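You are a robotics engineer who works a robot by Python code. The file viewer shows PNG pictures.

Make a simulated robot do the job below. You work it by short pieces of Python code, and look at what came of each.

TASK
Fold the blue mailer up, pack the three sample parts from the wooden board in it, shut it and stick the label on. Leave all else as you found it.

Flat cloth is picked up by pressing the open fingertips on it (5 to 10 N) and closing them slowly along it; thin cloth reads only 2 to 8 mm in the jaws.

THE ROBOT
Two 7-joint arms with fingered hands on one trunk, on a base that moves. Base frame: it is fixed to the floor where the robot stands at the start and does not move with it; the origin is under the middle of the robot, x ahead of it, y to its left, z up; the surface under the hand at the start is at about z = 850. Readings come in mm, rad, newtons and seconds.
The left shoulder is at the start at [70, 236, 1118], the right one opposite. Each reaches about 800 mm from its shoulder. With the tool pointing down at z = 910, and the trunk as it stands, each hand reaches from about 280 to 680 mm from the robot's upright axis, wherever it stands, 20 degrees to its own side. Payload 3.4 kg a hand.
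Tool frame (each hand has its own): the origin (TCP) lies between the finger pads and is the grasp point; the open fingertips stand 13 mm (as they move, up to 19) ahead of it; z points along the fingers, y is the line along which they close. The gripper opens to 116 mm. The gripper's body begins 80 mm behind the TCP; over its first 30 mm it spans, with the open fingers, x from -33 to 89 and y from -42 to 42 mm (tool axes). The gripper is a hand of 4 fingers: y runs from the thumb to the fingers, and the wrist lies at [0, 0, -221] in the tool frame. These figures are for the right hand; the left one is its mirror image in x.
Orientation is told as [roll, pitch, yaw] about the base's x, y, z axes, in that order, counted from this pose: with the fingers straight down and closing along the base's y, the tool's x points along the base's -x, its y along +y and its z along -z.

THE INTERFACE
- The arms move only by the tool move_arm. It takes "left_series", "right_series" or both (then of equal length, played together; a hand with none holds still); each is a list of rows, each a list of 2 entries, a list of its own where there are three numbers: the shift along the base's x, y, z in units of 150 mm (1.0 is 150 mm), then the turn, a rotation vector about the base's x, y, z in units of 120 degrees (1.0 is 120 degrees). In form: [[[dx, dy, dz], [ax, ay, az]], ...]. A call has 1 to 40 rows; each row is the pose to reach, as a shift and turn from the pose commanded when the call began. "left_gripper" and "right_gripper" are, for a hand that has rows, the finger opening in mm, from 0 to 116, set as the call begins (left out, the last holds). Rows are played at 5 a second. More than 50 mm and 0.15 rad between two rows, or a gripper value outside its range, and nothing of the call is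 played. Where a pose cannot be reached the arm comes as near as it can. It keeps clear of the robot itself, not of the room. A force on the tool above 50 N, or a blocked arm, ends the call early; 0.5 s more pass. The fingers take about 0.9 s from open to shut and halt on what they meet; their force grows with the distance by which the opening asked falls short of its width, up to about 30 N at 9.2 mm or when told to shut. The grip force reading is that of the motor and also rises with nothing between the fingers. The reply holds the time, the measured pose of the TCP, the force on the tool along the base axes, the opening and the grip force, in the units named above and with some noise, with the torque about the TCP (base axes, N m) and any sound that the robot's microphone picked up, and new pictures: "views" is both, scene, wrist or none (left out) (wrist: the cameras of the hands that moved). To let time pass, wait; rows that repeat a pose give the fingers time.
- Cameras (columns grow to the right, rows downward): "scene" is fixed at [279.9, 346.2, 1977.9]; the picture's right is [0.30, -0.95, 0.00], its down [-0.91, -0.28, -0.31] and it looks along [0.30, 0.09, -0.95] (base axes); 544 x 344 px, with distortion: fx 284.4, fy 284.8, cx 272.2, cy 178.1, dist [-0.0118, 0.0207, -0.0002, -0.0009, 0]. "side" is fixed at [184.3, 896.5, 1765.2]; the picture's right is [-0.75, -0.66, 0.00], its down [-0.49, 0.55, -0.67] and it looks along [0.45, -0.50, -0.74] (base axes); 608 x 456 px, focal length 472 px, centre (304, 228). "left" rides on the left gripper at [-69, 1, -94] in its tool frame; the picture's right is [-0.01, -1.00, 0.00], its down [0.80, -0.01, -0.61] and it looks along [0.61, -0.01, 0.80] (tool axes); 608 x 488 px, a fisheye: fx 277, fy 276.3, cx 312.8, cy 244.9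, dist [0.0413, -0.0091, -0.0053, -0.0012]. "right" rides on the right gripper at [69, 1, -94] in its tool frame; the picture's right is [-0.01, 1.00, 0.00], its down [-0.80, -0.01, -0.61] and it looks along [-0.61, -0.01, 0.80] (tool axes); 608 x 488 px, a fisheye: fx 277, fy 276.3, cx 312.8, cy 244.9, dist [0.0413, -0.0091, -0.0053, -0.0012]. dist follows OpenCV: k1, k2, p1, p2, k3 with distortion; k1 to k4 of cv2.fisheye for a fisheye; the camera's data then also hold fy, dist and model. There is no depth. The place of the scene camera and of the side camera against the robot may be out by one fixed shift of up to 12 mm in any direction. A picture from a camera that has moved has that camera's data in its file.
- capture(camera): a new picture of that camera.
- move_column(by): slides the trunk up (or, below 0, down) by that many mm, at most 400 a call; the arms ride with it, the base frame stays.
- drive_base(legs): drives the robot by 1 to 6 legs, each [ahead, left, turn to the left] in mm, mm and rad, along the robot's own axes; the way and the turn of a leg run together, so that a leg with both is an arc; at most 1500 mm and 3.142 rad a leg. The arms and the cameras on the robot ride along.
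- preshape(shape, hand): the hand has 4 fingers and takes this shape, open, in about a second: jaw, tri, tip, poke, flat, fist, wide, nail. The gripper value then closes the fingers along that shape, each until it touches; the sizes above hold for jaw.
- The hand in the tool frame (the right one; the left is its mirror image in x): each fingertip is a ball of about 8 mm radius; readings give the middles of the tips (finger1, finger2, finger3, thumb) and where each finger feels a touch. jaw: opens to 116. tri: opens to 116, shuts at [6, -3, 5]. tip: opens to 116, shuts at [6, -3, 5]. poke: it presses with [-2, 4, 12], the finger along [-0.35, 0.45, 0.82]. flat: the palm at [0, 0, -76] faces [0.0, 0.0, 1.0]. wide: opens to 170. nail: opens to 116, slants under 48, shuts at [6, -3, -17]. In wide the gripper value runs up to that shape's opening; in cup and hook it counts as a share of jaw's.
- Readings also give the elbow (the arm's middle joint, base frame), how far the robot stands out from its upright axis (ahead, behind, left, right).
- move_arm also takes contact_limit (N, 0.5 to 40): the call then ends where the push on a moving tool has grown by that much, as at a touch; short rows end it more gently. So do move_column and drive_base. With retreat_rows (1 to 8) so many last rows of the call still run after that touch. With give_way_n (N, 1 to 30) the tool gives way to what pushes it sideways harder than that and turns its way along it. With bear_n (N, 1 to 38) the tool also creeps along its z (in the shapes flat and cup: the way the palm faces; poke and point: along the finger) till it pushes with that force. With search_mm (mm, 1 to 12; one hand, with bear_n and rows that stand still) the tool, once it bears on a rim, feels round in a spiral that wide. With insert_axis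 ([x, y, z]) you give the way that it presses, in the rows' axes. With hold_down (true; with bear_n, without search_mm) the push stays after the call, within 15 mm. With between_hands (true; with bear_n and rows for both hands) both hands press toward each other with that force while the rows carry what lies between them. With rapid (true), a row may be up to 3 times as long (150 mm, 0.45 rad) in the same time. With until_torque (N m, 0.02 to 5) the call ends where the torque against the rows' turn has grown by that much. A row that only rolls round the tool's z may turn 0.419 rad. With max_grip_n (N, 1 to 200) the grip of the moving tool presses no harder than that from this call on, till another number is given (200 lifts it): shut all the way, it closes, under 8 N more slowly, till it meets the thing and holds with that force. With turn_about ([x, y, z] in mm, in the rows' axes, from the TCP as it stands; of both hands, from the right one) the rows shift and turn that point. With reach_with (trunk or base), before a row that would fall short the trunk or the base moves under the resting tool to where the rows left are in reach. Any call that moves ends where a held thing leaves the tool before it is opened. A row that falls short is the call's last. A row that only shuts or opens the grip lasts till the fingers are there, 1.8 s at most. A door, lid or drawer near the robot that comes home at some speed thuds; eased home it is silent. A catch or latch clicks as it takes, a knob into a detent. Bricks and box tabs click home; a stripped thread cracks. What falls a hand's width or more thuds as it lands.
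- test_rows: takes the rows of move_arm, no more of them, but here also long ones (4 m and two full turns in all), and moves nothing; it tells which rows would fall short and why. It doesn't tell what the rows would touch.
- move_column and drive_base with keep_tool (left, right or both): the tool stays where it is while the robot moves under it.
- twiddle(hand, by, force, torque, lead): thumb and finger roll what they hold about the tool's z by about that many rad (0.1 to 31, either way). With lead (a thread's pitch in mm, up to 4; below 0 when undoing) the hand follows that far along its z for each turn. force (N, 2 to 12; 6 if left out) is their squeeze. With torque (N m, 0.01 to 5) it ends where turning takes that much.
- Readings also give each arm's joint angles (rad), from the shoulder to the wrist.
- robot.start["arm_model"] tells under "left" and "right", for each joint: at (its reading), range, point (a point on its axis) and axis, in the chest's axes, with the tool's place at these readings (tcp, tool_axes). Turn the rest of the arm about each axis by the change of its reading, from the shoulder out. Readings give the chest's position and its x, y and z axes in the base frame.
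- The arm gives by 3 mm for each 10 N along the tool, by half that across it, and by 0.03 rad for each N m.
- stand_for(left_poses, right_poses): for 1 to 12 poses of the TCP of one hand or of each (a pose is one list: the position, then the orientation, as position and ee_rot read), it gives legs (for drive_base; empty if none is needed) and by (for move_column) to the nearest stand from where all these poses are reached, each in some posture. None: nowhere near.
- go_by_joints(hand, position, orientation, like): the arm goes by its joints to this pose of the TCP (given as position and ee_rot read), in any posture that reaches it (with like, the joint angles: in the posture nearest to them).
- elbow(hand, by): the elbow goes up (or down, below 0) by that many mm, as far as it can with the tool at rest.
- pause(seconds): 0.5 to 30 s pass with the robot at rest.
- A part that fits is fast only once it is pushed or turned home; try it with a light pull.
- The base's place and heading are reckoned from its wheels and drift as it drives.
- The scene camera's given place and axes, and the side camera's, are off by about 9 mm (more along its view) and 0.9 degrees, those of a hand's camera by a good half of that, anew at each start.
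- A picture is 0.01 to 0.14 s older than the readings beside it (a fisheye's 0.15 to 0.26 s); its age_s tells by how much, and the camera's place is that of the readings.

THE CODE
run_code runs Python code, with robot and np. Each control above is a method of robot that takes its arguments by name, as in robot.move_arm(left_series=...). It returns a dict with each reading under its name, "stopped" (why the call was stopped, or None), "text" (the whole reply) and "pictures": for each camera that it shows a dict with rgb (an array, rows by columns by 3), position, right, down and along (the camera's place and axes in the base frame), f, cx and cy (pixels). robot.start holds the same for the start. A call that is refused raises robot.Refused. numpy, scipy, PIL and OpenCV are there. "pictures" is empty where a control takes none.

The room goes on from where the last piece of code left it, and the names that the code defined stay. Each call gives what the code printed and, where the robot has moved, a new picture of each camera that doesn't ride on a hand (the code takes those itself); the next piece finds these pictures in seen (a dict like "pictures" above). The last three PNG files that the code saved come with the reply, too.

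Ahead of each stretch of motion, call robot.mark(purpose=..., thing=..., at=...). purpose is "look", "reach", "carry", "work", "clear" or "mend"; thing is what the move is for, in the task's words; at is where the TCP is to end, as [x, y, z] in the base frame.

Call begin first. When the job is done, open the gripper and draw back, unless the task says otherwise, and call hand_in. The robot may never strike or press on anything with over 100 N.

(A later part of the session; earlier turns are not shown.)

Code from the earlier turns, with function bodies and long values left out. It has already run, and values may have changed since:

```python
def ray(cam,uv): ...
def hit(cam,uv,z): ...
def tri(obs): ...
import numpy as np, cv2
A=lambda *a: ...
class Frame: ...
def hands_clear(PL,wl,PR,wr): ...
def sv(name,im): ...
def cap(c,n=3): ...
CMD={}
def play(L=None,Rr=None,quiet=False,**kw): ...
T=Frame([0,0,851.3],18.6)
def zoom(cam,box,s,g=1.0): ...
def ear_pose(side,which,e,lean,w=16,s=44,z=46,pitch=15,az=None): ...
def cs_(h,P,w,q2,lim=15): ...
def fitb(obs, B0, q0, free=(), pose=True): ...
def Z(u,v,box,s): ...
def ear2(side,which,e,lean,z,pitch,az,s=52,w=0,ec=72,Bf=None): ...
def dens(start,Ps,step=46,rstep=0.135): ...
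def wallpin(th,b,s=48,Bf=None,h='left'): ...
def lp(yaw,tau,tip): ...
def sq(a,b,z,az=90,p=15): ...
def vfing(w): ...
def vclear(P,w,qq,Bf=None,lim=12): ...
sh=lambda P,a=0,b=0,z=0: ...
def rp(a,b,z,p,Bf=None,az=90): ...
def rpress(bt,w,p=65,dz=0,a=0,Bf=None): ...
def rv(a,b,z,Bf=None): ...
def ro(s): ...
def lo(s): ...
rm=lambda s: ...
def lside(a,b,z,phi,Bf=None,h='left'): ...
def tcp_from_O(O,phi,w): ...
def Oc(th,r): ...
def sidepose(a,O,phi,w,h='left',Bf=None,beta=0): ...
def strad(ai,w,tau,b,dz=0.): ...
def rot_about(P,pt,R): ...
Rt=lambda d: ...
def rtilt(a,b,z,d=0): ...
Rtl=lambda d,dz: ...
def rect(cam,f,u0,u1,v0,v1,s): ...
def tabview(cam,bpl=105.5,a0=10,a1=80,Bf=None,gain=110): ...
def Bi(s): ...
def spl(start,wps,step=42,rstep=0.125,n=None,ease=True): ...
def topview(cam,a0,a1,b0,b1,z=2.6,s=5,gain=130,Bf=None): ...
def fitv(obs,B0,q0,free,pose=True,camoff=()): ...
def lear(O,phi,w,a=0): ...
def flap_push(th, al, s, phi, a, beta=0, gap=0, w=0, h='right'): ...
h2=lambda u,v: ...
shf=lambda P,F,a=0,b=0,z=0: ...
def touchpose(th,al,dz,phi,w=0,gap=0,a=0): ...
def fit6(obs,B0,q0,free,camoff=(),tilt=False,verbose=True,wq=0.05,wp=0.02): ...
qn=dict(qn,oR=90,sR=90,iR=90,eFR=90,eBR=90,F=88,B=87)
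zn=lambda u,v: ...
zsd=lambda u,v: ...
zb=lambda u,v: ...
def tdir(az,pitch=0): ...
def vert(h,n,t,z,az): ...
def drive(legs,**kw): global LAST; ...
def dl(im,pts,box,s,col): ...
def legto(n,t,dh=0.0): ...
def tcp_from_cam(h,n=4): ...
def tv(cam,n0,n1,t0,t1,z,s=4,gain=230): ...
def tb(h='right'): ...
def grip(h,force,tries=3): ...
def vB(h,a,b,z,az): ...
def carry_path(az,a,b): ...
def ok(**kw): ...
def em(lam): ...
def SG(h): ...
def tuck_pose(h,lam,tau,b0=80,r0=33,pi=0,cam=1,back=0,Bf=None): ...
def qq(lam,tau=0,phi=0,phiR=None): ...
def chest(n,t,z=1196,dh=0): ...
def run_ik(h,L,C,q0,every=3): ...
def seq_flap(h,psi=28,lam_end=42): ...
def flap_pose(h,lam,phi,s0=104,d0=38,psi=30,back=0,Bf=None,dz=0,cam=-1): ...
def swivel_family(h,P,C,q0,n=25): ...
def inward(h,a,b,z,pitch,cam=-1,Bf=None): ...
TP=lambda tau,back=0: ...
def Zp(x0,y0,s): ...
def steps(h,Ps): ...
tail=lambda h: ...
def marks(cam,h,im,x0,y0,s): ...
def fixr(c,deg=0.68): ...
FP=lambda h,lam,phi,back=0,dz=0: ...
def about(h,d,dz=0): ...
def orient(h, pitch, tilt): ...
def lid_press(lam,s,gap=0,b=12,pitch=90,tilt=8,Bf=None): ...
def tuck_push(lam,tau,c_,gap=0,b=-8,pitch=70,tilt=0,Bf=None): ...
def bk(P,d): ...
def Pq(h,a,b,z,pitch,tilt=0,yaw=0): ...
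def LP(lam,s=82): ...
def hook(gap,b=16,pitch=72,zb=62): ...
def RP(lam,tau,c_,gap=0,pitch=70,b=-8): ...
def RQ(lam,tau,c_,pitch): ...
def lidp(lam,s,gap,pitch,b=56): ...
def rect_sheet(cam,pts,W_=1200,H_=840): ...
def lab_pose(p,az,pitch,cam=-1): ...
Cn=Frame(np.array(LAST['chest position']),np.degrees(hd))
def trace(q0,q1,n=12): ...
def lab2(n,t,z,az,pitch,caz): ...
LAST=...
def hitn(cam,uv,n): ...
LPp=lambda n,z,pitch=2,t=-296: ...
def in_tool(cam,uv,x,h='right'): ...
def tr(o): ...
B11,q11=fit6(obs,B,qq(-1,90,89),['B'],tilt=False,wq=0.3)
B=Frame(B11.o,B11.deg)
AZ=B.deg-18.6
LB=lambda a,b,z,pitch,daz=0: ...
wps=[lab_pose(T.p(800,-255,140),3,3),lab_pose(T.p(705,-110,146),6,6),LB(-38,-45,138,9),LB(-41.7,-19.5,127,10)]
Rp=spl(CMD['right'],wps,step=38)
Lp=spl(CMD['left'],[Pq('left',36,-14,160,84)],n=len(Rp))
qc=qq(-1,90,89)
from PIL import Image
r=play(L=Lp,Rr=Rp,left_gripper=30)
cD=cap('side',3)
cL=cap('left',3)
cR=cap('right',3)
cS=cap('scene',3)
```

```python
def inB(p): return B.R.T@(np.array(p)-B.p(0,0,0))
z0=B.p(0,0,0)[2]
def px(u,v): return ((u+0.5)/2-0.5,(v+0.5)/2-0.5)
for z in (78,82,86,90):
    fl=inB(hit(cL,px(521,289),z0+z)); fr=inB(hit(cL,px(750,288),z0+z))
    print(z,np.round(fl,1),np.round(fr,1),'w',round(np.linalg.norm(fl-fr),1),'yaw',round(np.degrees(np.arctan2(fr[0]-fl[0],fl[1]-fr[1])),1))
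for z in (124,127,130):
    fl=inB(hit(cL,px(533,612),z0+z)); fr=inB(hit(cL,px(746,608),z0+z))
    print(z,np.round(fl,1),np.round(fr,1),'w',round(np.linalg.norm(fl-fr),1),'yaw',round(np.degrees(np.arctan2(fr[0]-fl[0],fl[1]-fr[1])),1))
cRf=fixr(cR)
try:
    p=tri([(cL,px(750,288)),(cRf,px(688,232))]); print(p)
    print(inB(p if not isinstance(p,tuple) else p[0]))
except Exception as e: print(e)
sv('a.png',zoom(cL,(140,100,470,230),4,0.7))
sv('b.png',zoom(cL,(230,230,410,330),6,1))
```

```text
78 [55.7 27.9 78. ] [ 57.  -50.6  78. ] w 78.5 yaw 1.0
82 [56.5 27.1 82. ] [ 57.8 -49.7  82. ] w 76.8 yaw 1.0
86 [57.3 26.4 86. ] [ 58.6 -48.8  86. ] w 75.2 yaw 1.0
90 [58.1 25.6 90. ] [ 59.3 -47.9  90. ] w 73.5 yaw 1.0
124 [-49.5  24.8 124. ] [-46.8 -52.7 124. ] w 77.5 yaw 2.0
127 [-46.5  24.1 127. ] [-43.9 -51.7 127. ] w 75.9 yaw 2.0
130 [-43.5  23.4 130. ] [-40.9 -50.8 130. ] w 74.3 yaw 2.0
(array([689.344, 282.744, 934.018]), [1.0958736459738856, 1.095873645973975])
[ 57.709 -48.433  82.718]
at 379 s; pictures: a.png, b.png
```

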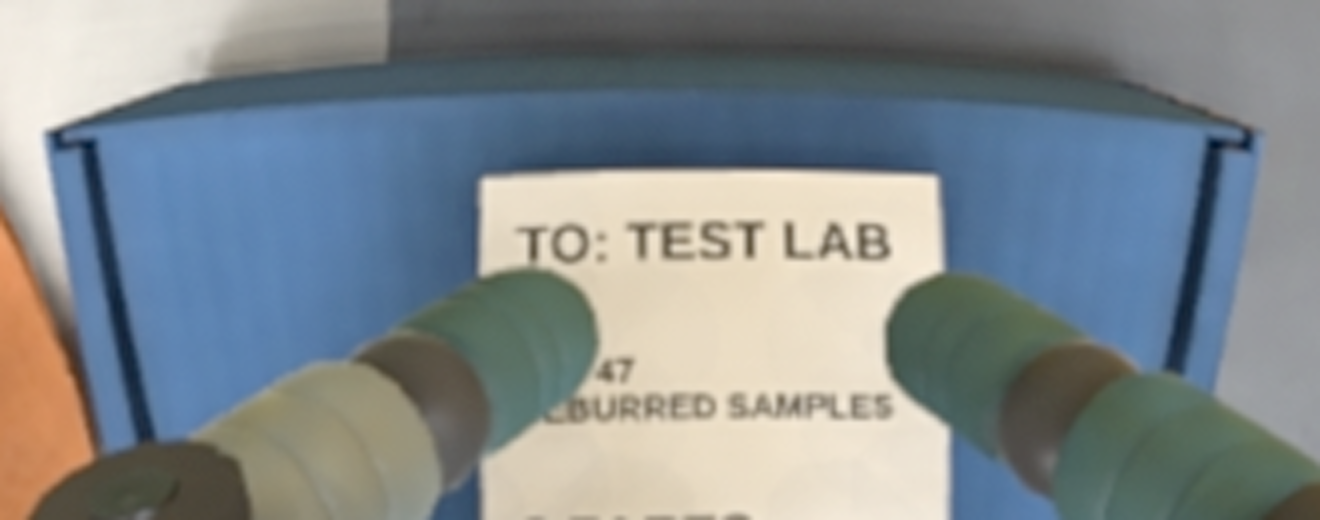

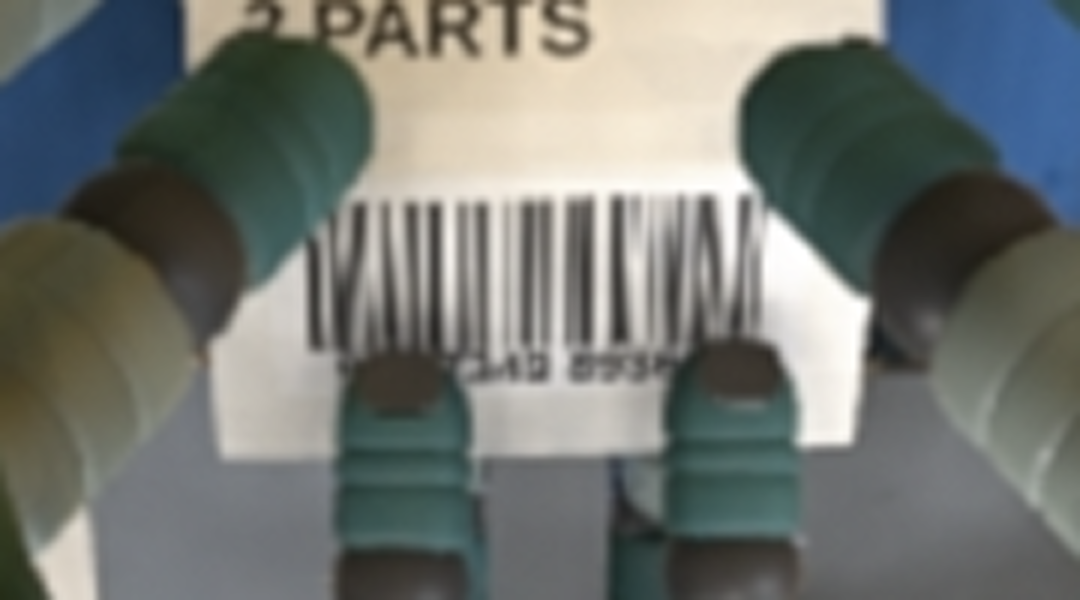

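```python
Z=Zp(140,100,4)
for nm,uv in (('lidL',(98,141)),('lidR',(1208,141)),('outL',(46,130)),('outR',(1266,130)),('backmid',(660,90)),('lidL2',(155,430)),('lidR2',(1166,365))):
    print(nm,np.round(inB(hit(cL,Z(*uv),z0+75)),1))
for nm,uv in (('fl',(478,177)),('fr',(940,175))):
    print(nm,np.round(inB(hit(cL,Z(*uv),z0+83)),1))
cD8=cap('side',10)
# rectify sheet by its corners in the side picture (2x coords from the picture above)
src=np.float32([[316,85],[408,338],[167,610],[-28,340]])
src=np.float32([px(*p) for p in src])
sv('a.png',zoom(cD8,(125,140,205,220),12,1))
cS8=cap('scene',10)
sv('b.png',zoom(cS8,(235,70,315,105),14,1))
```

```text
lidL [ 67.5 101.6  75. ]
lidR [  67.2 -100.6   75. ]
outL [ 70.9 112.7  75. ]
outR [  70.7 -112.1   75. ]
backmid [70.2 -2.5 75. ]
lidL2 [  7.8 100.9  75. ]
lidR2 [ 23.  -99.9  75. ]
fl [57.  27.7 83. ]
fr [ 58.3 -49.4  83. ]
at 379 s; pictures: a.png, b.png
```

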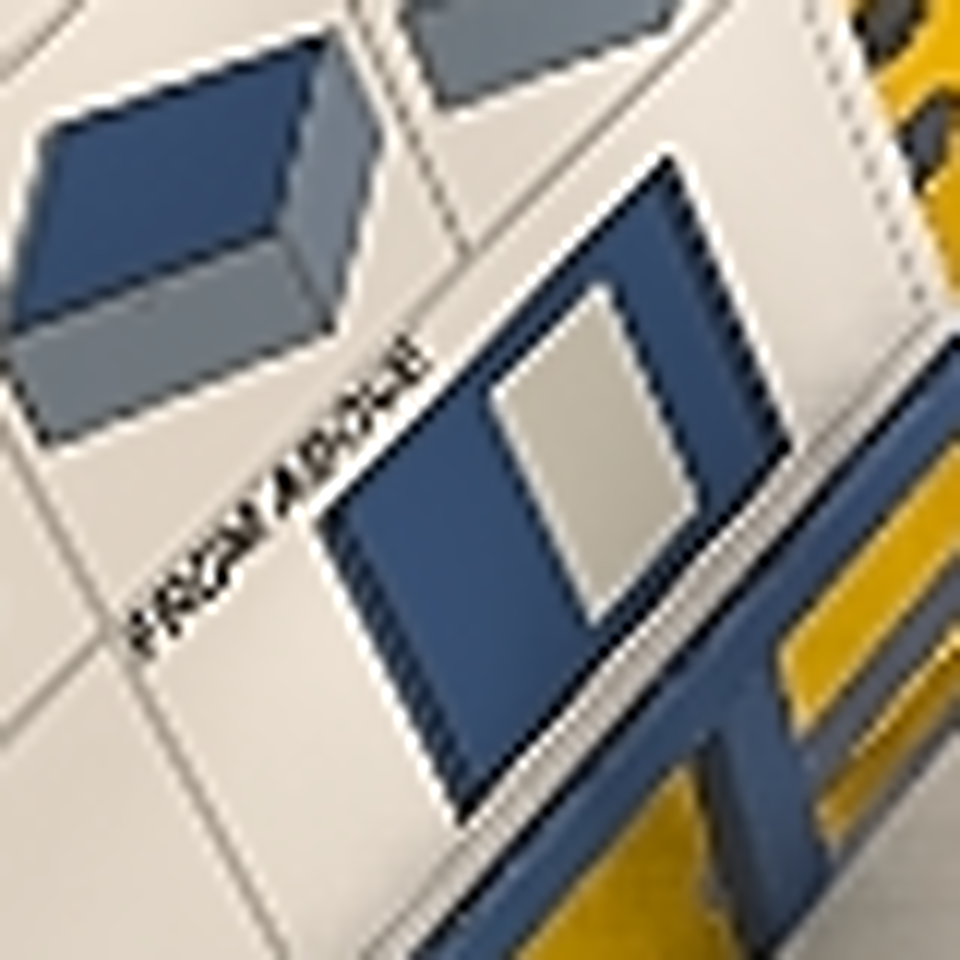

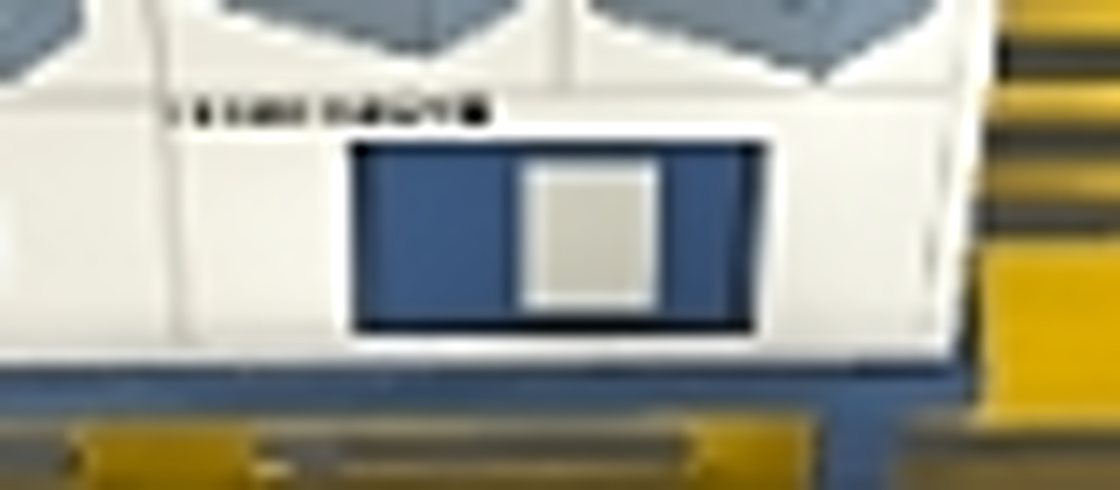

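```python
print([k for k in r.keys()])
for k in r:
    if 'tip' in k or 'finger' in k: print(k,r[k])
PL=CMD['left']
print('cam in tool',np.round(PL[1].T@(cL['position']-PL[0]),1), np.round(PL[1].T@np.array(cL['right']),3))
# inner edges of the fingertips
for nm,uv,tx in (('farL',(579,372),-19),('farR',(724,372),-19),('nearL',(583,500),19),('nearR',(707,500),19)):
    w=ray(cL,px(*uv)); wt=PL[1].T@w; ct=PL[1].T@(cL['position']-PL[0])
    t=(5-ct[2])/wt[2]; print(nm,np.round(ct+t*wt,1))
```

```text
['stopped', 'text', 'time', 'left_position', 'left_ee_rot', 'left_contact_force', 'left_torque', 'left_width', 'left_grip_force', 'left_shape', 'left_fingertips', 'left_joint angles', 'left_elbow', 'right_position', 'right_ee_rot', 'right_contact_force', 'right_torque', 'right_width', 'right_grip_force', 'right_shape', 'right_fingertips', 'right_touch', 'right_joint angles', 'right_elbow', "left joints allow a turn about the tool's z of", "right joints allow a turn about the tool's z of", 'trunk travel left (down, up)', 'robot x, y, heading', 'stands out', 'chest position', 'chest axes', 'stops so far', 'pictures']
left_fingertips [[-18.5, 22.9, 4.4], [19.3, 23.2, 4.6], [18.6, -22.8, 5.4], [-19.1, -22.4, 5.5]]
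right_fingertips [[18.8, 6.3, 3.9], [-18.4, 5.2, 3.1], [-19.4, -6.9, 2.9], [18.8, -6.0, 4.1]]
cam in tool [ -68.3    5.4 -100.7] [-0.007 -1.     0.005]
farL [-16.9  15.5   5. ]
farR [-17.4 -15.2   5. ]
nearL [17.9 15.9  5. ]
nearR [ 17.5 -14.7   5. ]
at 379 s; pictures: none, as the robot has not moved
```

```python
Rp=[LB(-41.9,-21.8,126.2,10,-0.5),LB(-42.2,-24.3,124.5,10,-1.1),LB(-42.4,-25,121.8,10,-1.3),LB(-42.4,-25,119,10,-1.3),LB(-42,-25,116,10,-1.3),LB(-41.5,-25,114,10,-1.3)]
Lp=spl(CMD['left'],[Pq('left',54,-18,132,81),Pq('left',61,-19,102,79)],n=6)
print([round(float(hands_clear(a,30,b,0))) for a,b in zip(Lp,Rp)])
assert ok(L=Lp,Rr=Rp)
robot.mark(purpose="carry",thing="label",at=[float(x) for x in Rp[-1][0]])
r=play(L=Lp,Rr=Rp)
def pics(n=3):
    global cD,cL,cR
    cD=cap('side',n); cL=cap('left',n); cR=cap('right',n)
    sv('a.png',zoom(cD,(270,150,420,320),5,1))
    sv('b.png',zoom(cL,(0,0,608,488),2,1))
    sv('c.png',zoom(cR,(0,0,608,488),2,1))
pics()
```

```text
[44, 50, 54, 55, 56, 55]
6 rows: every row is in reach
t 380.6 stopped: None ['right_touch: [[19.1, -0.1, 3.8], [-17.7, -1.2, 4.1], [-17.7, -1.3, 3.3], [19.3, -0.2, 4.4]]', "left joints allow a turn about the tool's z of: [2.269, -3.665]", "right joints allow a turn about the tool's z of: [5.411, -2.618]", 'stops so far: 1, the hardest at 54 N']
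  left box pos [ 61.1 -19.9 102.1] err [ 0.1 -0.9  0.1] 0.005 F [-0.  -0.3  0.9] T [-0.02 -0.02  0.02] w 30.1 g 0.0
  right box pos [-42.8 -25.4 113.2] err [-1.3 -0.4 -0.8] 0.006 F [ 0.2  0.1 -0.4] T [ 0.02 -0.01 -0.03] w 0.0 g 9.2
at 381 s; pictures: scene, side, a.png, b.png, c.png
```

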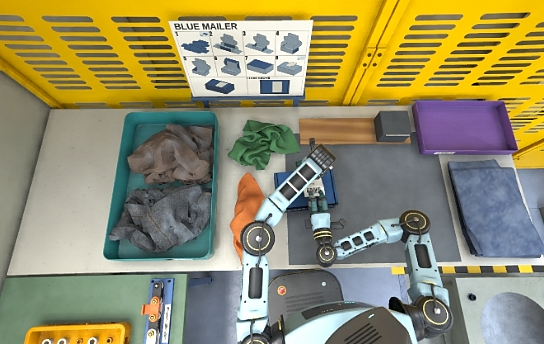

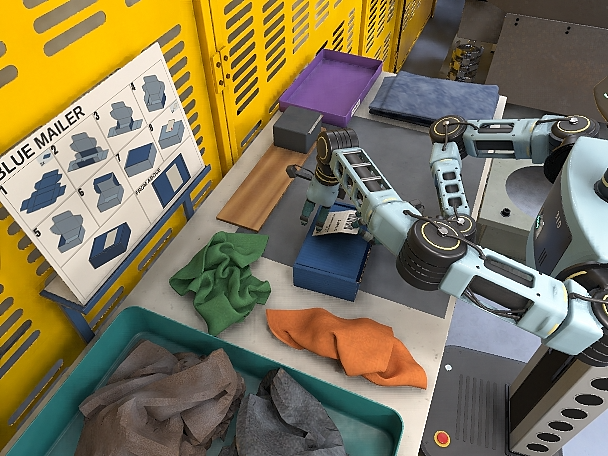

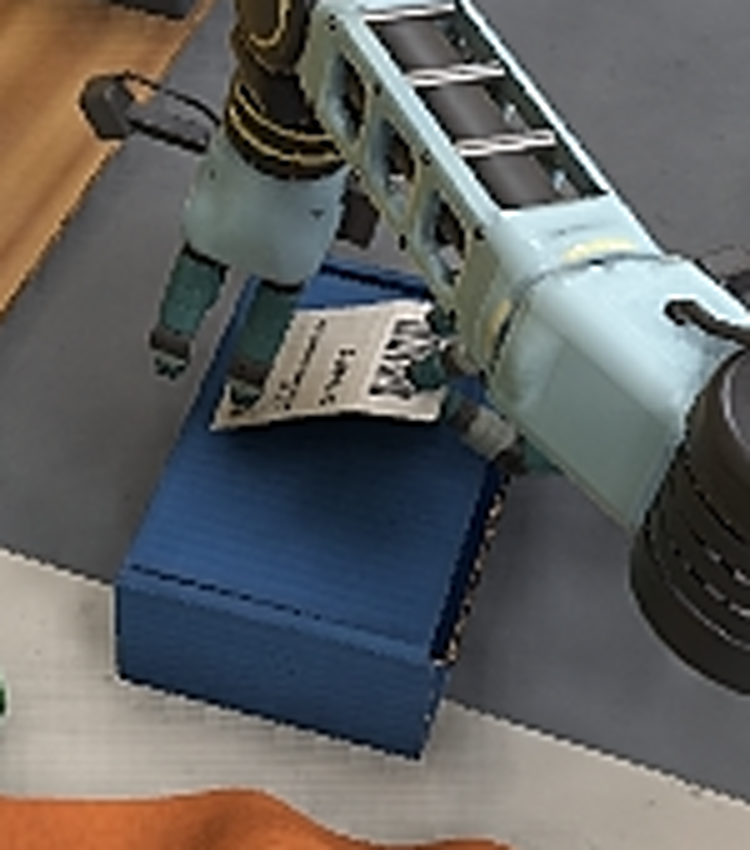

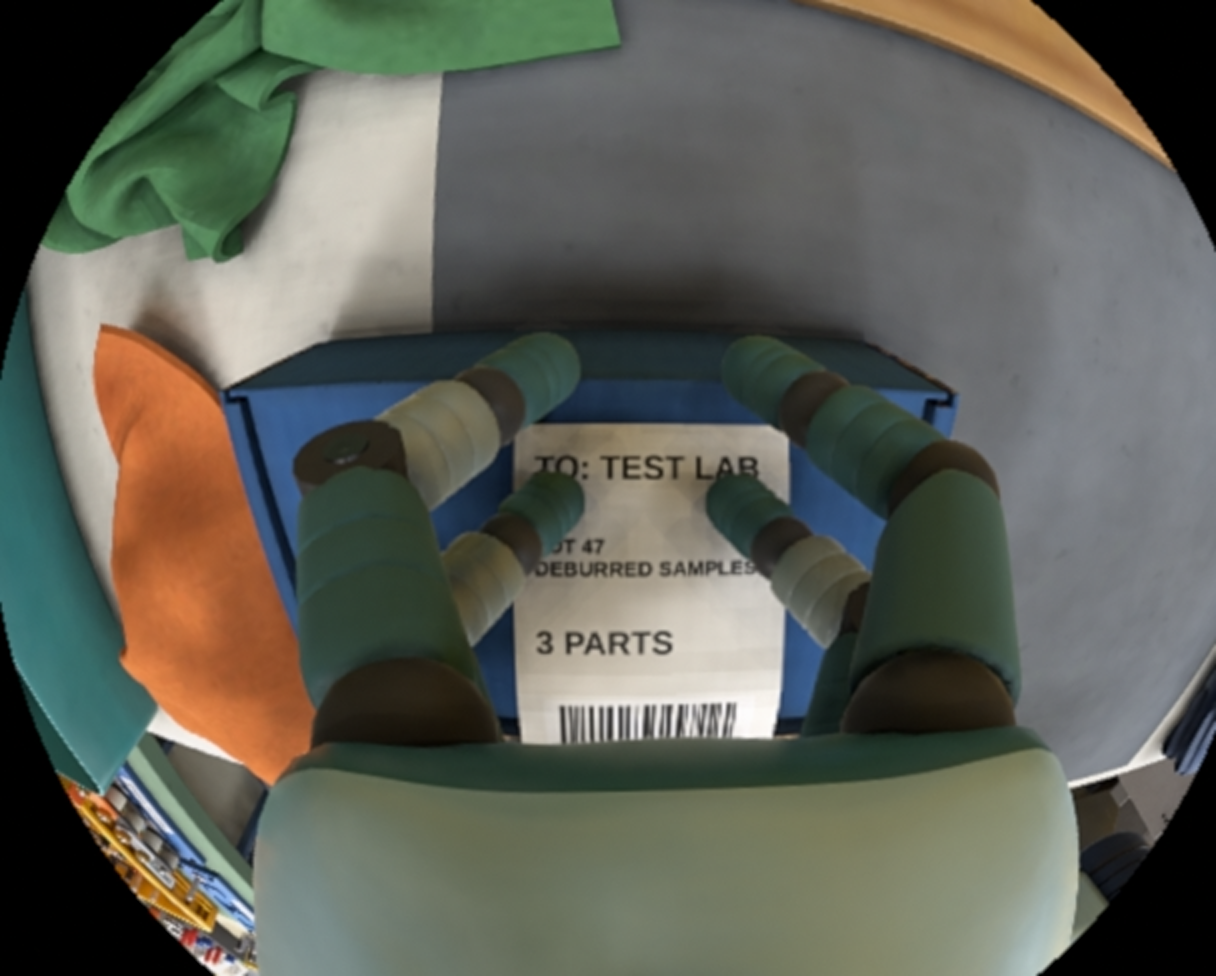

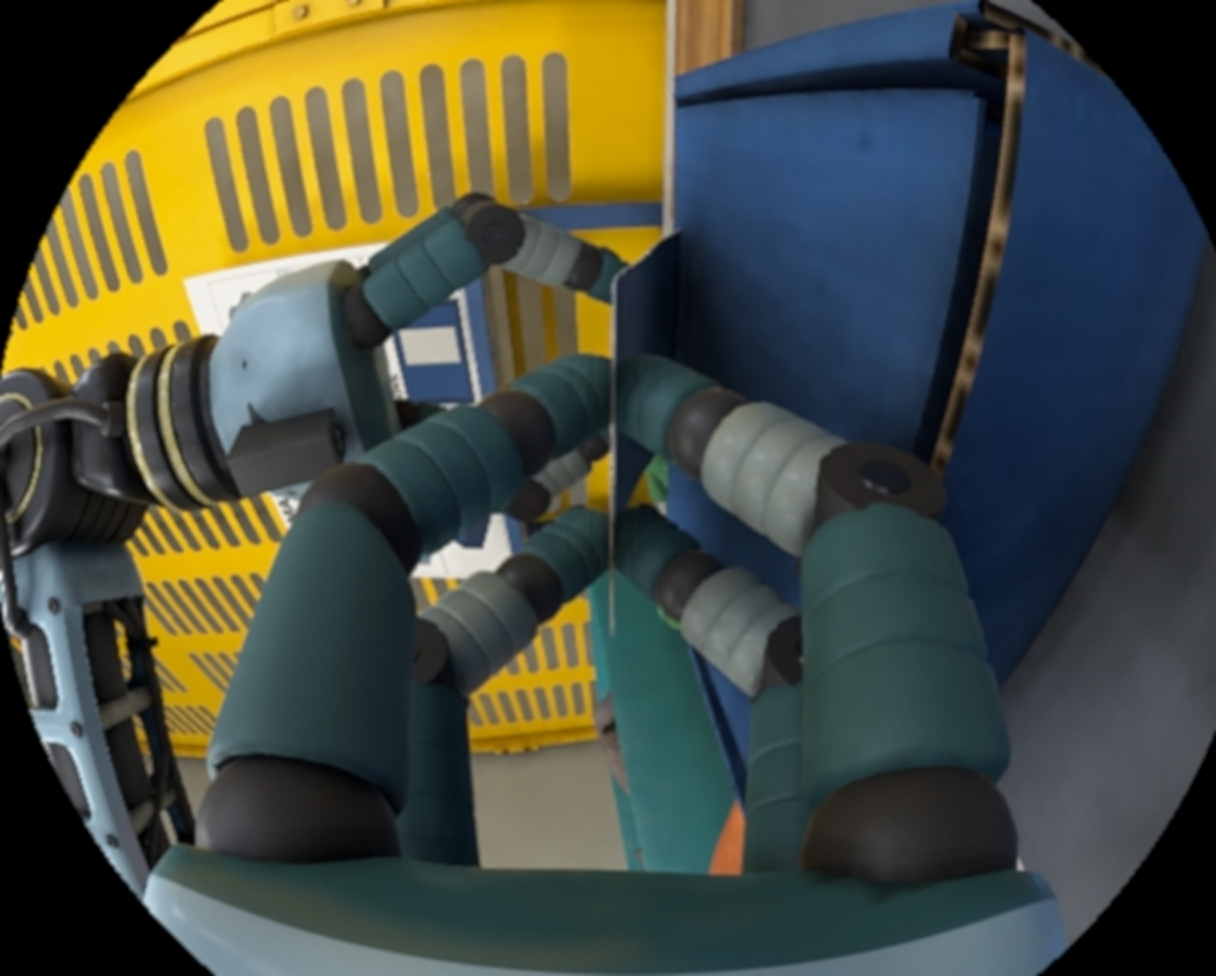

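```python
for nm,uv,z in (('edgeL',(545,423),75.5),('edgeR',(770,424),75.5),('sideL',(513,450),78),('sideR',(790,450),78),('lidL',(259,398),75),('lidR',(922,402),75),('outL',(222,391),75),('outR',(959,392),75),('back',(650,379),75.5),('nearL',(519,735),111),('nearR',(775,735),111)):
    print(nm,np.round(inB(hit(cL,px(*uv),z0+z)),1))
print(inB(tri([(cL,px(789,425)),(fixr(cR),px(681,231))])[0]))
```

```text
edgeL [59.1  6.5 75.5]
edgeR [ 59.8 -54.1  75.5]
sideL [52.3 15.2 78. ]
sideR [ 53.3 -60.   78. ]
lidL [68.6 94.8 75. ]
lidR [ 68.2 -99.4  75. ]
outL [ 71.7 109.2  75. ]
outR [  72.  -111.5   75. ]
back [ 71.5 -21.2  75.5]
nearL [-24.8  15.6 111. ]
nearR [-25.  -60.9 111. ]
[ 58.707 -57.844  73.83 ]
at 381 s; pictures: none, as the robot has not moved
```

```python
Lp=[Pq('left',62,-20,z,79) for z in (98,94.5,92,90.5,89,87.5,86)]
robot.mark(purpose="work",thing="label",at=[float(x) for x in Pq('left',62,-20,90,79)[0]])
r=play(L=Lp,contact_limit=4)
pics()
```

```text
t 382.2 stopped: stopped in row 5 (left hand): the force on the tool changed by as much as was asked; the commanded pose now lies on the row's line, as far along as the tool got ['left_touch: [-, [23.0, 25.2, 14.4], -, -]', 'right_touch: [[19.2, 0.2, 3.6], [-17.9, -1.4, 5.1], [-18.3, -2.2, 2.8], [18.6, -1.5, 3.8]]', "left joints allow a turn about the tool's z of: [2.269, -3.665]", 'stops so far: 1, the hardest at 54 N', "stopped in row 5 (left hand): the force on the tool changed by as much as was asked; the commanded pose now lies on the row's line, as far along as the tool got"]
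  left box pos [ 61.4 -21.   93.1] err [0. 0. 0.] 0.0 F [-0.3 -0.1  1.6] T [0.02 0.   0.03] w 30.2 g 0.1
  right box pos [-42.7 -25.3 113.4] err [-1.2 -0.3 -0.6] 0.005 F [-0.3 -0.3 -1.2] T [-0.03  0.03  0.01] w 0.0 g 9.1
at 382 s; pictures: scene, side, a.png, b.png, c.png
```

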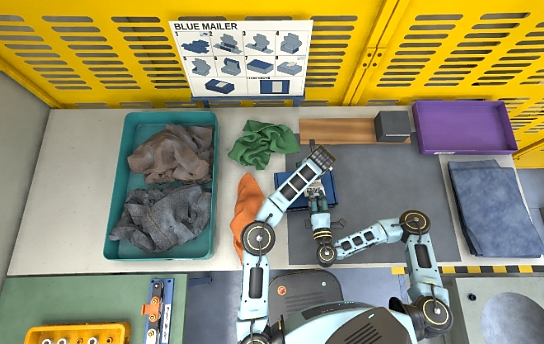

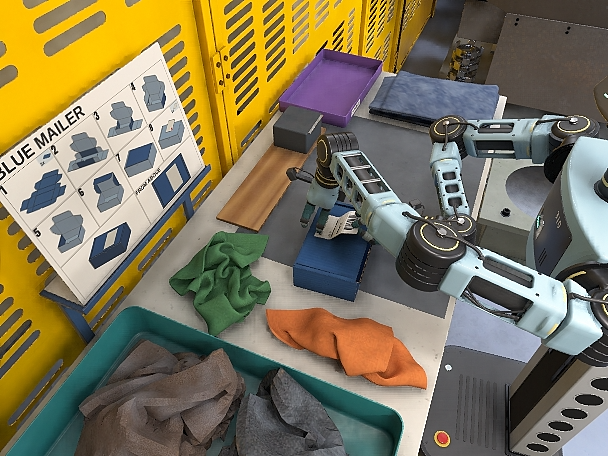

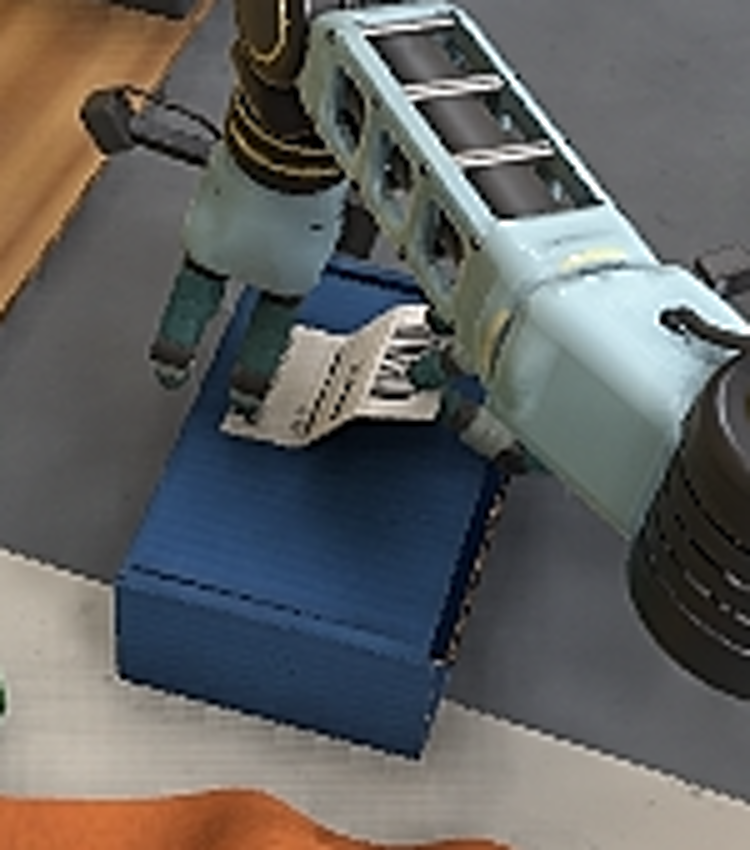

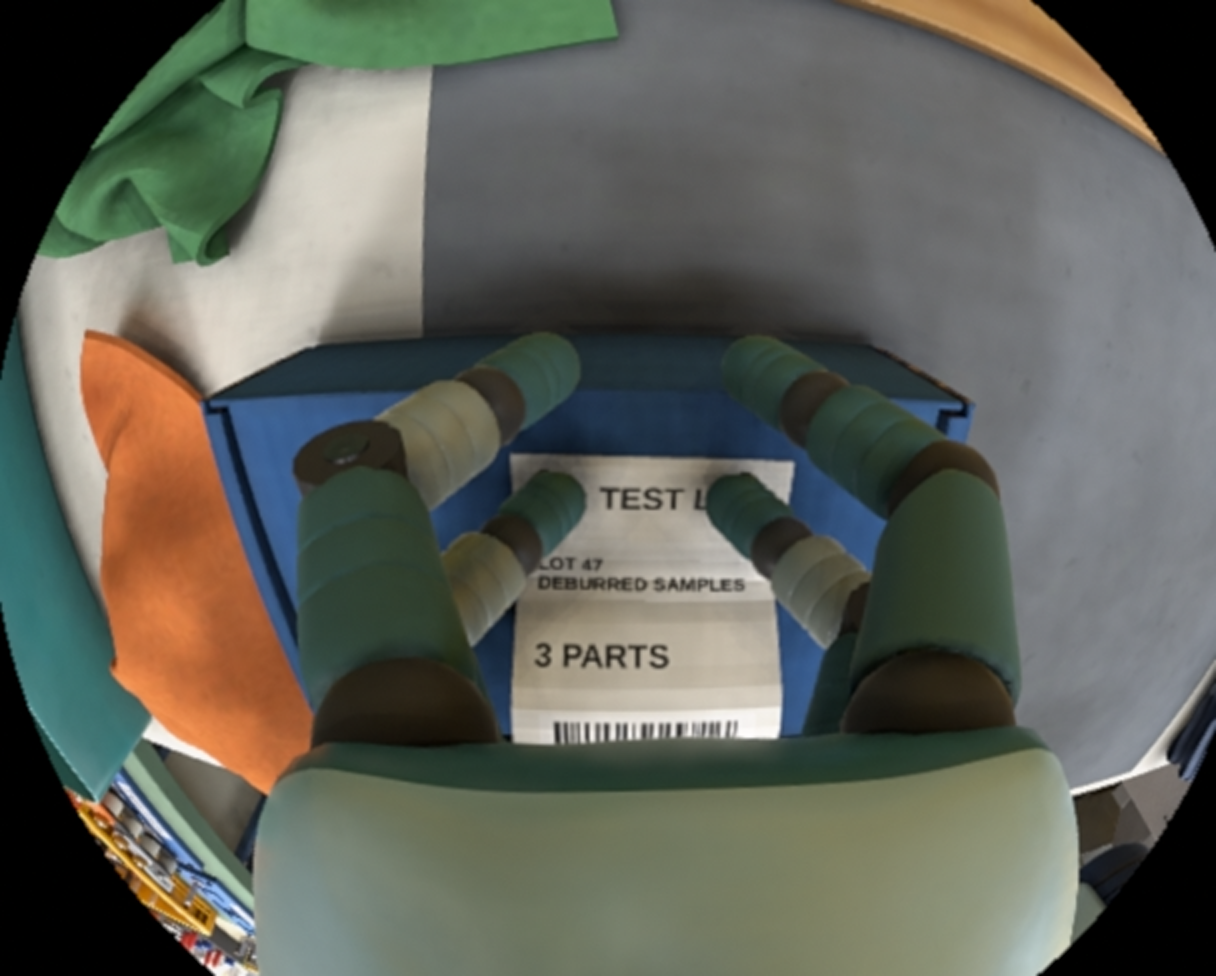

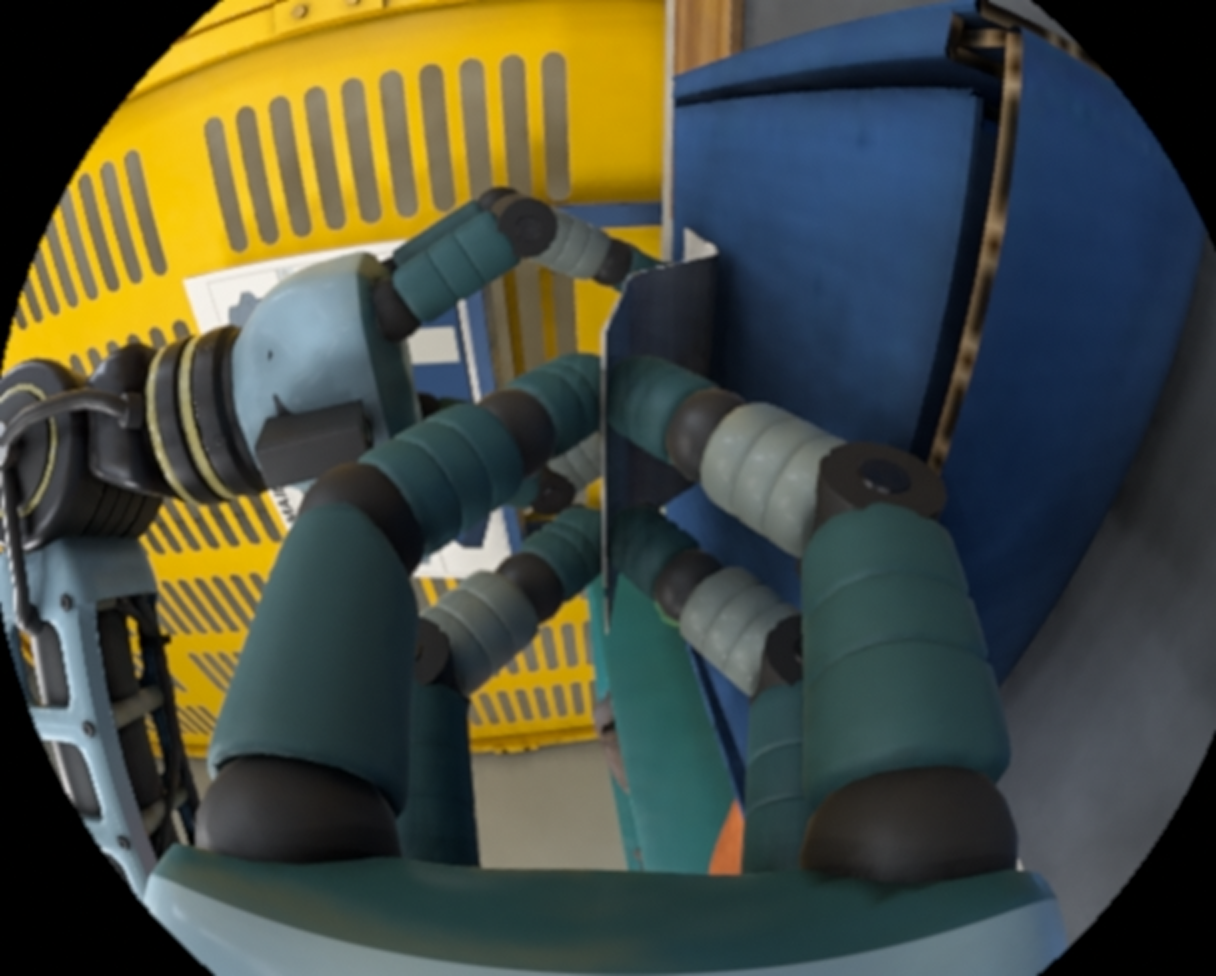

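```python
for nm,uv,z in (('fl',(510,454),75),('fr',(795,462),75),('sideR',(776,600),73.5),('sideL',(515,600),73.5),('lidL',(227,408),75),('lidR',(941,411),75),('outL',(203,400),75),('outR',(976,404),75),('back',(650,391),75.5)):
    print(nm,np.round(inB(hit(cL,px(*uv),z0+z)),1))
print(inB(tri([(cL,px(795,462)),(fixr(cR),px(685,229))])[0]))
cR=cap('right',6); cD=cap('side',8)
sv('a.png',zoom(cR,(280,90,400,200),9,0.6))
sv('b.png',zoom(cD,(300,195,370,250),14,0.9))
```

```text
fl [52.8 14.1 75. ]
fr [ 51.7 -61.5  75. ]
sideR [  4.  -63.5  73.5]
sideL [ 3.2 17.5 73.5]
lidL [ 68.2 101.4  75. ]
lidR [  68.2 -102.5   75. ]
outL [ 71.3 110.7  75. ]
outR [  71.  -113.9   75. ]
back [ 70.4 -22.   75.5]
[ 51.216 -59.592  74.576]
at 382 s; pictures: a.png, b.png
```

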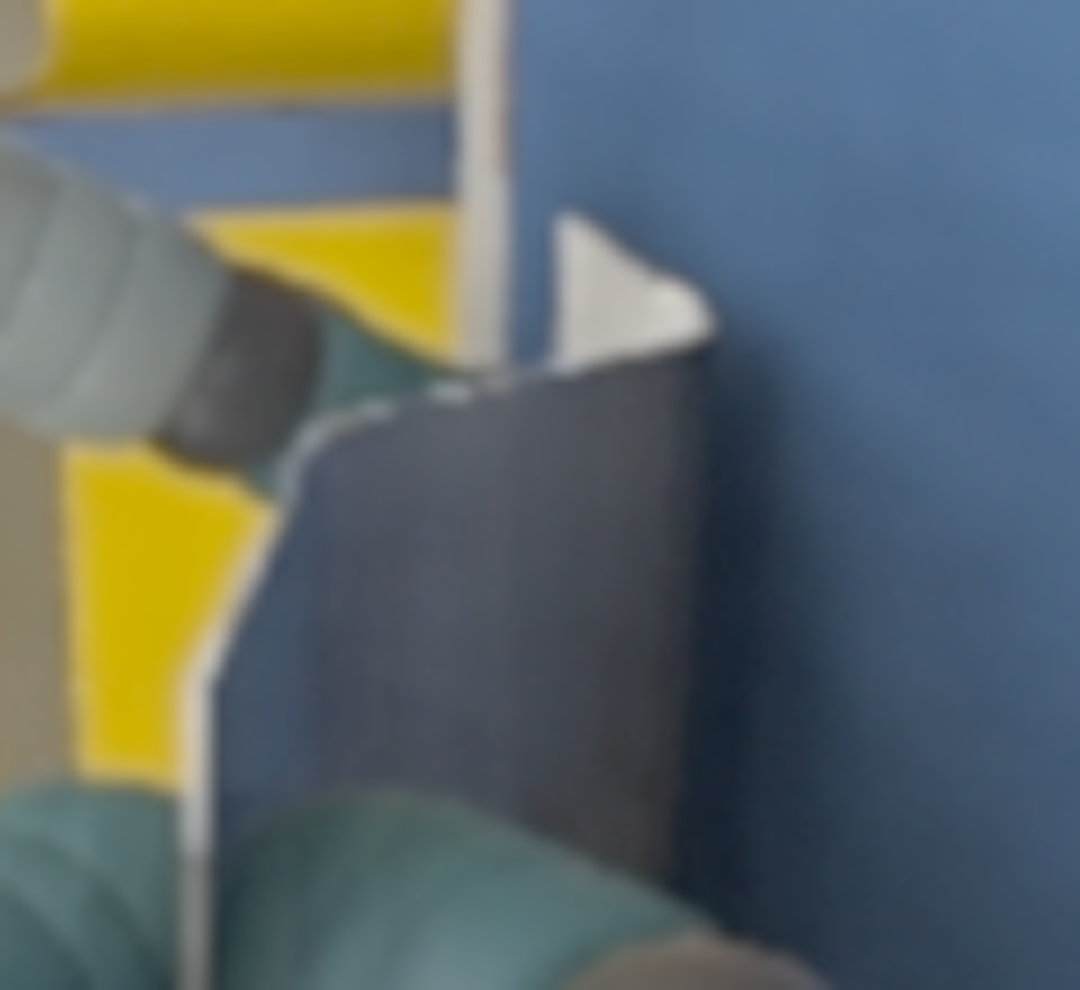

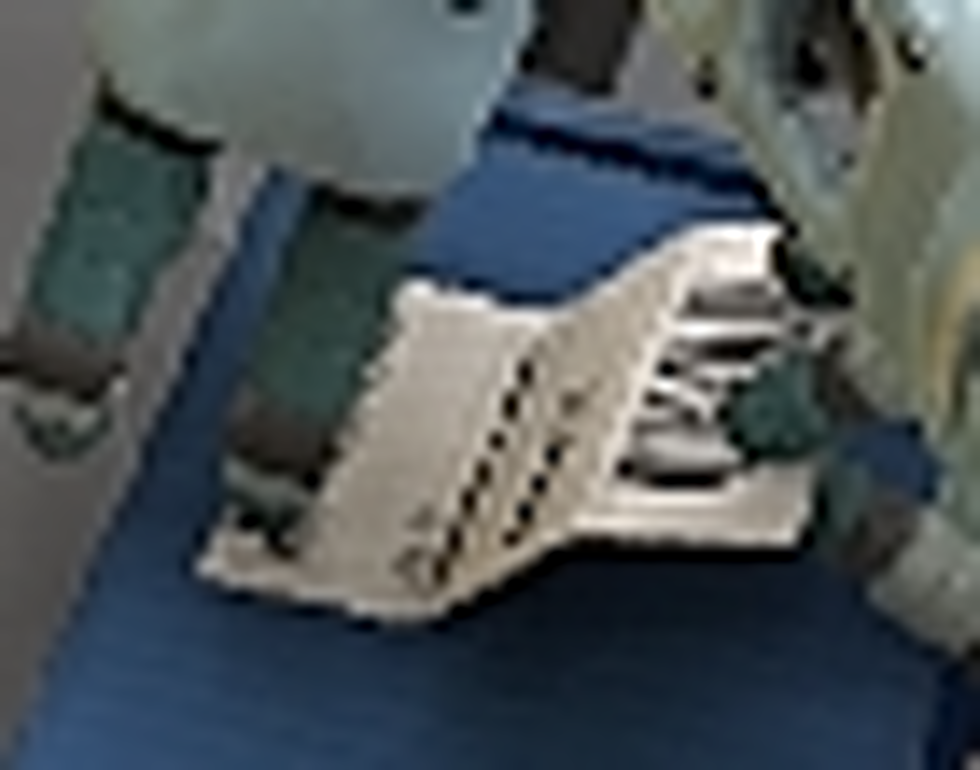

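```python
print(np.round(LAST['right_joint angles'],2), np.round(LAST['left_joint angles'],2))
def mk(wps): 
    return [LB(-43.5,-25.3,114.5,10,-1.3)]+spl(LB(-43.5,-25.3,114.5,10,-1.3),wps,step=36)
for wps in ([LB(-66,-26,116,10.5,-1),LB(-90,-36,121,13,1),LB(-104,-110,148,20,8),LB(-100,-230,175,25,12)],
            [LB(-66,-26,116,10.5,0),LB(-90,-36,121,13,5),LB(-104,-110,148,20,14),LB(-100,-230,175,25,18)]):
    Rp=mk(wps); print(len(Rp)); 
    if ok(Rr=Rp): break
for P in Rp: print(np.round(inB(P[0]),1), round(float(hands_clear(CMD['left'],30,P,14))))
```

```text
[ 1.21  0.4  -1.71  2.17 -0.24 -1.86 -1.48] [ 1.72 -0.04 -1.7   0.89 -1.52  1.44 -0.68]
10
10 rows: right hand would fall short: row 5, 6, 7, 8, 9, 10 (row 5: joint 4 at its end (1 is at the shoulder); short by 30.0 mm and 0.07 rad; the last pose is in reach with the trunk moved by -200.0 mm; with reach_with the robot looks for a place from which the rows are in reach)
10
10 rows: right hand would fall short: row 4, 5, 6, 7, 8, 9, 10 (row 4: joint 4 at its end (1 is at the shoulder); short by 9.0 mm and 0.035 rad; the last pose is in reach with the trunk moved by -200.0 mm; with reach_with the robot looks for a place from which the rows are in reach)
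[-43.5 -25.3 114.5] 50
[-62.6 -25.4 115.7] 64
[-89.2 -34.7 120.5] 79
[-97.6 -63.  131.1] 82
[-102.   -92.5  142.3] 91
[-105.3 -122.9  151.6] 106
[-106.4 -153.7  159.8] 126
[-105.2 -184.8  166.9] 147
[-102.  -216.   172.8] 166
[-100. -230.  175.] 176
at 382 s; pictures: scene, side
```

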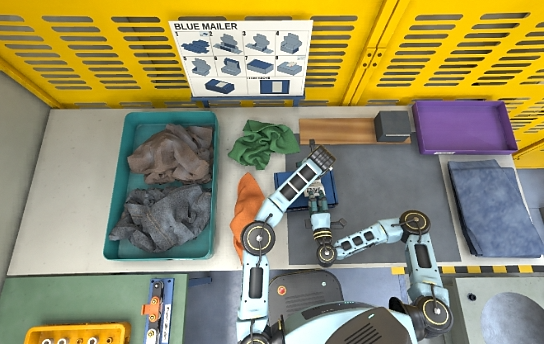

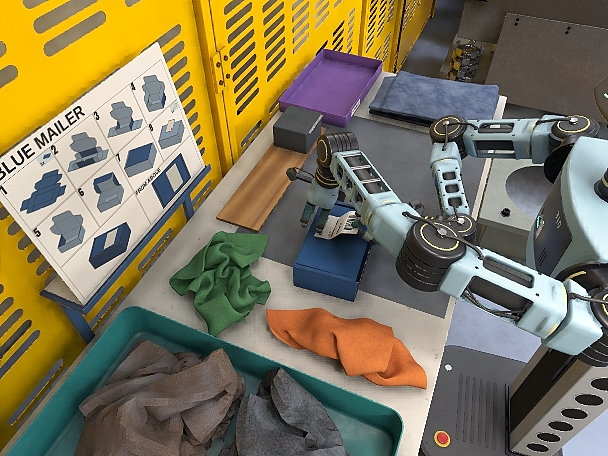

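```python
for wps in ([LB(-66,-26,116,10.5,-1),LB(-87,-34,119,12,0),LB(-84,-110,128,18,8),LB(-50,-250,150,28,20)],
            [LB(-66,-26,116,10.5,-1),LB(-87,-34,119,12,0),LB(-76,-110,128,18,4),LB(-30,-250,150,28,12)],
            [LB(-66,-26,116,10.5,-1),LB(-85,-30,119,13,0),LB(-66,-110,128,20,4),LB(-10,-250,150,30,12)]):
    Rp=mk(wps); print(len(Rp)); 
    if ok(Rr=Rp): break
for P in Rp: print(np.round(inB(P[0]),1), round(float(hands_clear(CMD['left'],30,P,14))))
```

```text
10
10 rows: right hand would fall short: row 5, 6, 7, 8, 9, 10 (row 5: joint 4 at its end (1 is at the shoulder); short by 29.0 mm and 0.07 rad; the last pose is in reach with the trunk moved by 50.0 mm; with reach_with the robot looks for a place from which the rows are in reach)
10
10 rows: right hand would fall short: row 5, 6, 7, 8, 9, 10 (row 5: joint 4 at its end (1 is at the shoulder); short by 19.0 mm and 0.035 rad; another posture of the arm reaches the last pose; with reach_with the robot looks for a place from which the rows are in reach)
10
10 rows: right hand would fall short: row 5, 6, 7, 8, 9, 10 (row 5: joint 4 at its end (1 is at the shoulder); short by 10.0 mm and 0.017 rad; another posture of the arm reaches the last pose; with reach_with the robot looks for a place from which the rows are in reach)
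[-43.5 -25.3 114.5] 50
[-64.2 -25.8 115.8] 65
[-86.5 -42.3 121. ] 75
[-78.1 -75.7 124.5] 73
[ -66.5 -108.3  127.8] 77
[ -55.9 -141.   132.2] 84
[ -44.2 -173.3  136.9] 99
[ -31.2 -205.1  142. ] 119
[ -16.9 -236.2  147.5] 143
[ -10. -250.  150.] 154
at 382 s; pictures: scene, side
```

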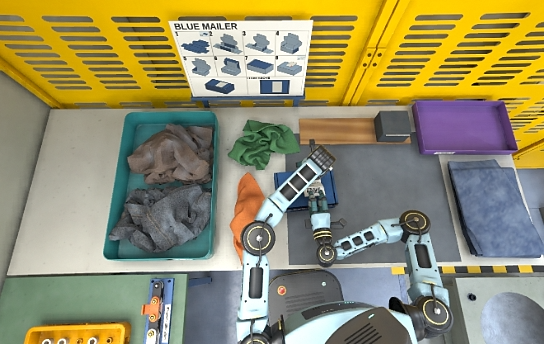

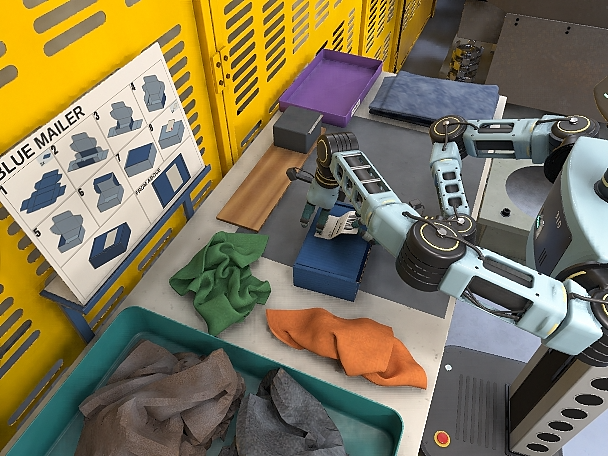

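```python
ch=np.array(LAST['chest position']); ca=np.array(LAST['chest axes'])
am=robot.start['arm_model']['right']
print(type(am), am.keys() if isinstance(am,dict) else len(am))
js=am['joints'] if isinstance(am,dict) and 'joints' in am else am
try:
    for j in js: print(j)
except Exception as e: print(e)
print(ch,ca)
```

```text
<class 'dict'> dict_keys(['at', 'range', 'point', 'axis', 'slides', 'tcp', 'tool_axes'])
at
range
point
axis
slides
tcp
tool_axes
[ 138.7   76.9 1123.9] [[ 0.899  0.437 -0.003]
 [-0.437  0.899  0.   ]
 [ 0.003  0.001  1.   ]]
at 382 s; pictures: none, as the robot has not moved
```

```python
print(np.round(am['point'],1), np.round(am['range'],2))
shR=ch+ca.T@np.array(am['point'][1]); print('shoulder in B',inB(shR))
def wd(P): return np.linalg.norm(P[0]-221*P[1][:,2]-shR)
print('now',wd(CMD['right']))
print([round(wd(P)) for P in Rp])
for wps in ([LB(-66,-26,116,11,-1),LB(-86,-32,119,15,0),LB(-72,-110,132,32,8),LB(-20,-250,150,50,22)],
            [LB(-66,-26,116,11,-1),LB(-86,-30,119,15,0),LB(-62,-110,135,38,12),LB(0,-250,150,55,28)],):
    Rp=mk(wps); print(len(Rp),[round(wd(P)) for P in Rp]); 
    if ok(Rr=Rp): break
for P in Rp: print(np.round(inB(P[0]),1), round(float(hands_clear(CMD['left'],30,P,14))))
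```

```text
[[  67.2 -170.8    0. ]
 [  67.2 -237.7   -0.1]
 [ 149.  -241.9    3.8]
 [ 341.1 -223.7   20. ]
 [ 399.6 -144.6   43.8]
 [ 466.3   43.6   96. ]
 [ 466.6   43.7   41. ]] [[-1.15  2.97]
 [-0.4   2.57]
 [-2.57  2.57]
 [ 0.03  2.51]
 [-2.86  2.86]
 [-2.01  2.01]
 [-3.    3.  ]]
shoulder in B [-453.053 -249.858  272.227]
now 323.71790975739935
[322, 308, 272, 247, 231, 220, 220, 230, 249, 259]
11 [322, 309, 278, 251, 233, 227, 231, 247, 269, 296, 310]
11 rows: right hand would fall short: row 6, 7, 8, 9, 10, 11 (row 6: joint 4 at its end (1 is at the shoulder); short by 33.0 mm and 0.105 rad; another posture of the arm reaches the last pose; with reach_with the robot looks for a place from which the rows are in reach)
12 [322, 308, 280, 257, 243, 240, 246, 261, 283, 310, 338, 351]
12 rows: every row is in reach
[-43.5 -25.3 114.5] 50
[-63.2 -25.7 115.7] 64
[-87.1 -33.  119.8] 76
[-87.2 -50.  124. ] 74
[-80.6 -68.5 127.9] 68
[-70.5 -89.9 131.8] 64
[ -59.5 -116.9  136. ] 71
[ -47.5 -147.2  140. ] 80
[ -34.4 -177.3  143.4] 95
[ -20.6 -207.1  146.3] 114
[  -6.5 -236.7  148.9] 138
[   0. -250.  150.] 149
at 382 s; pictures: scene, side
```

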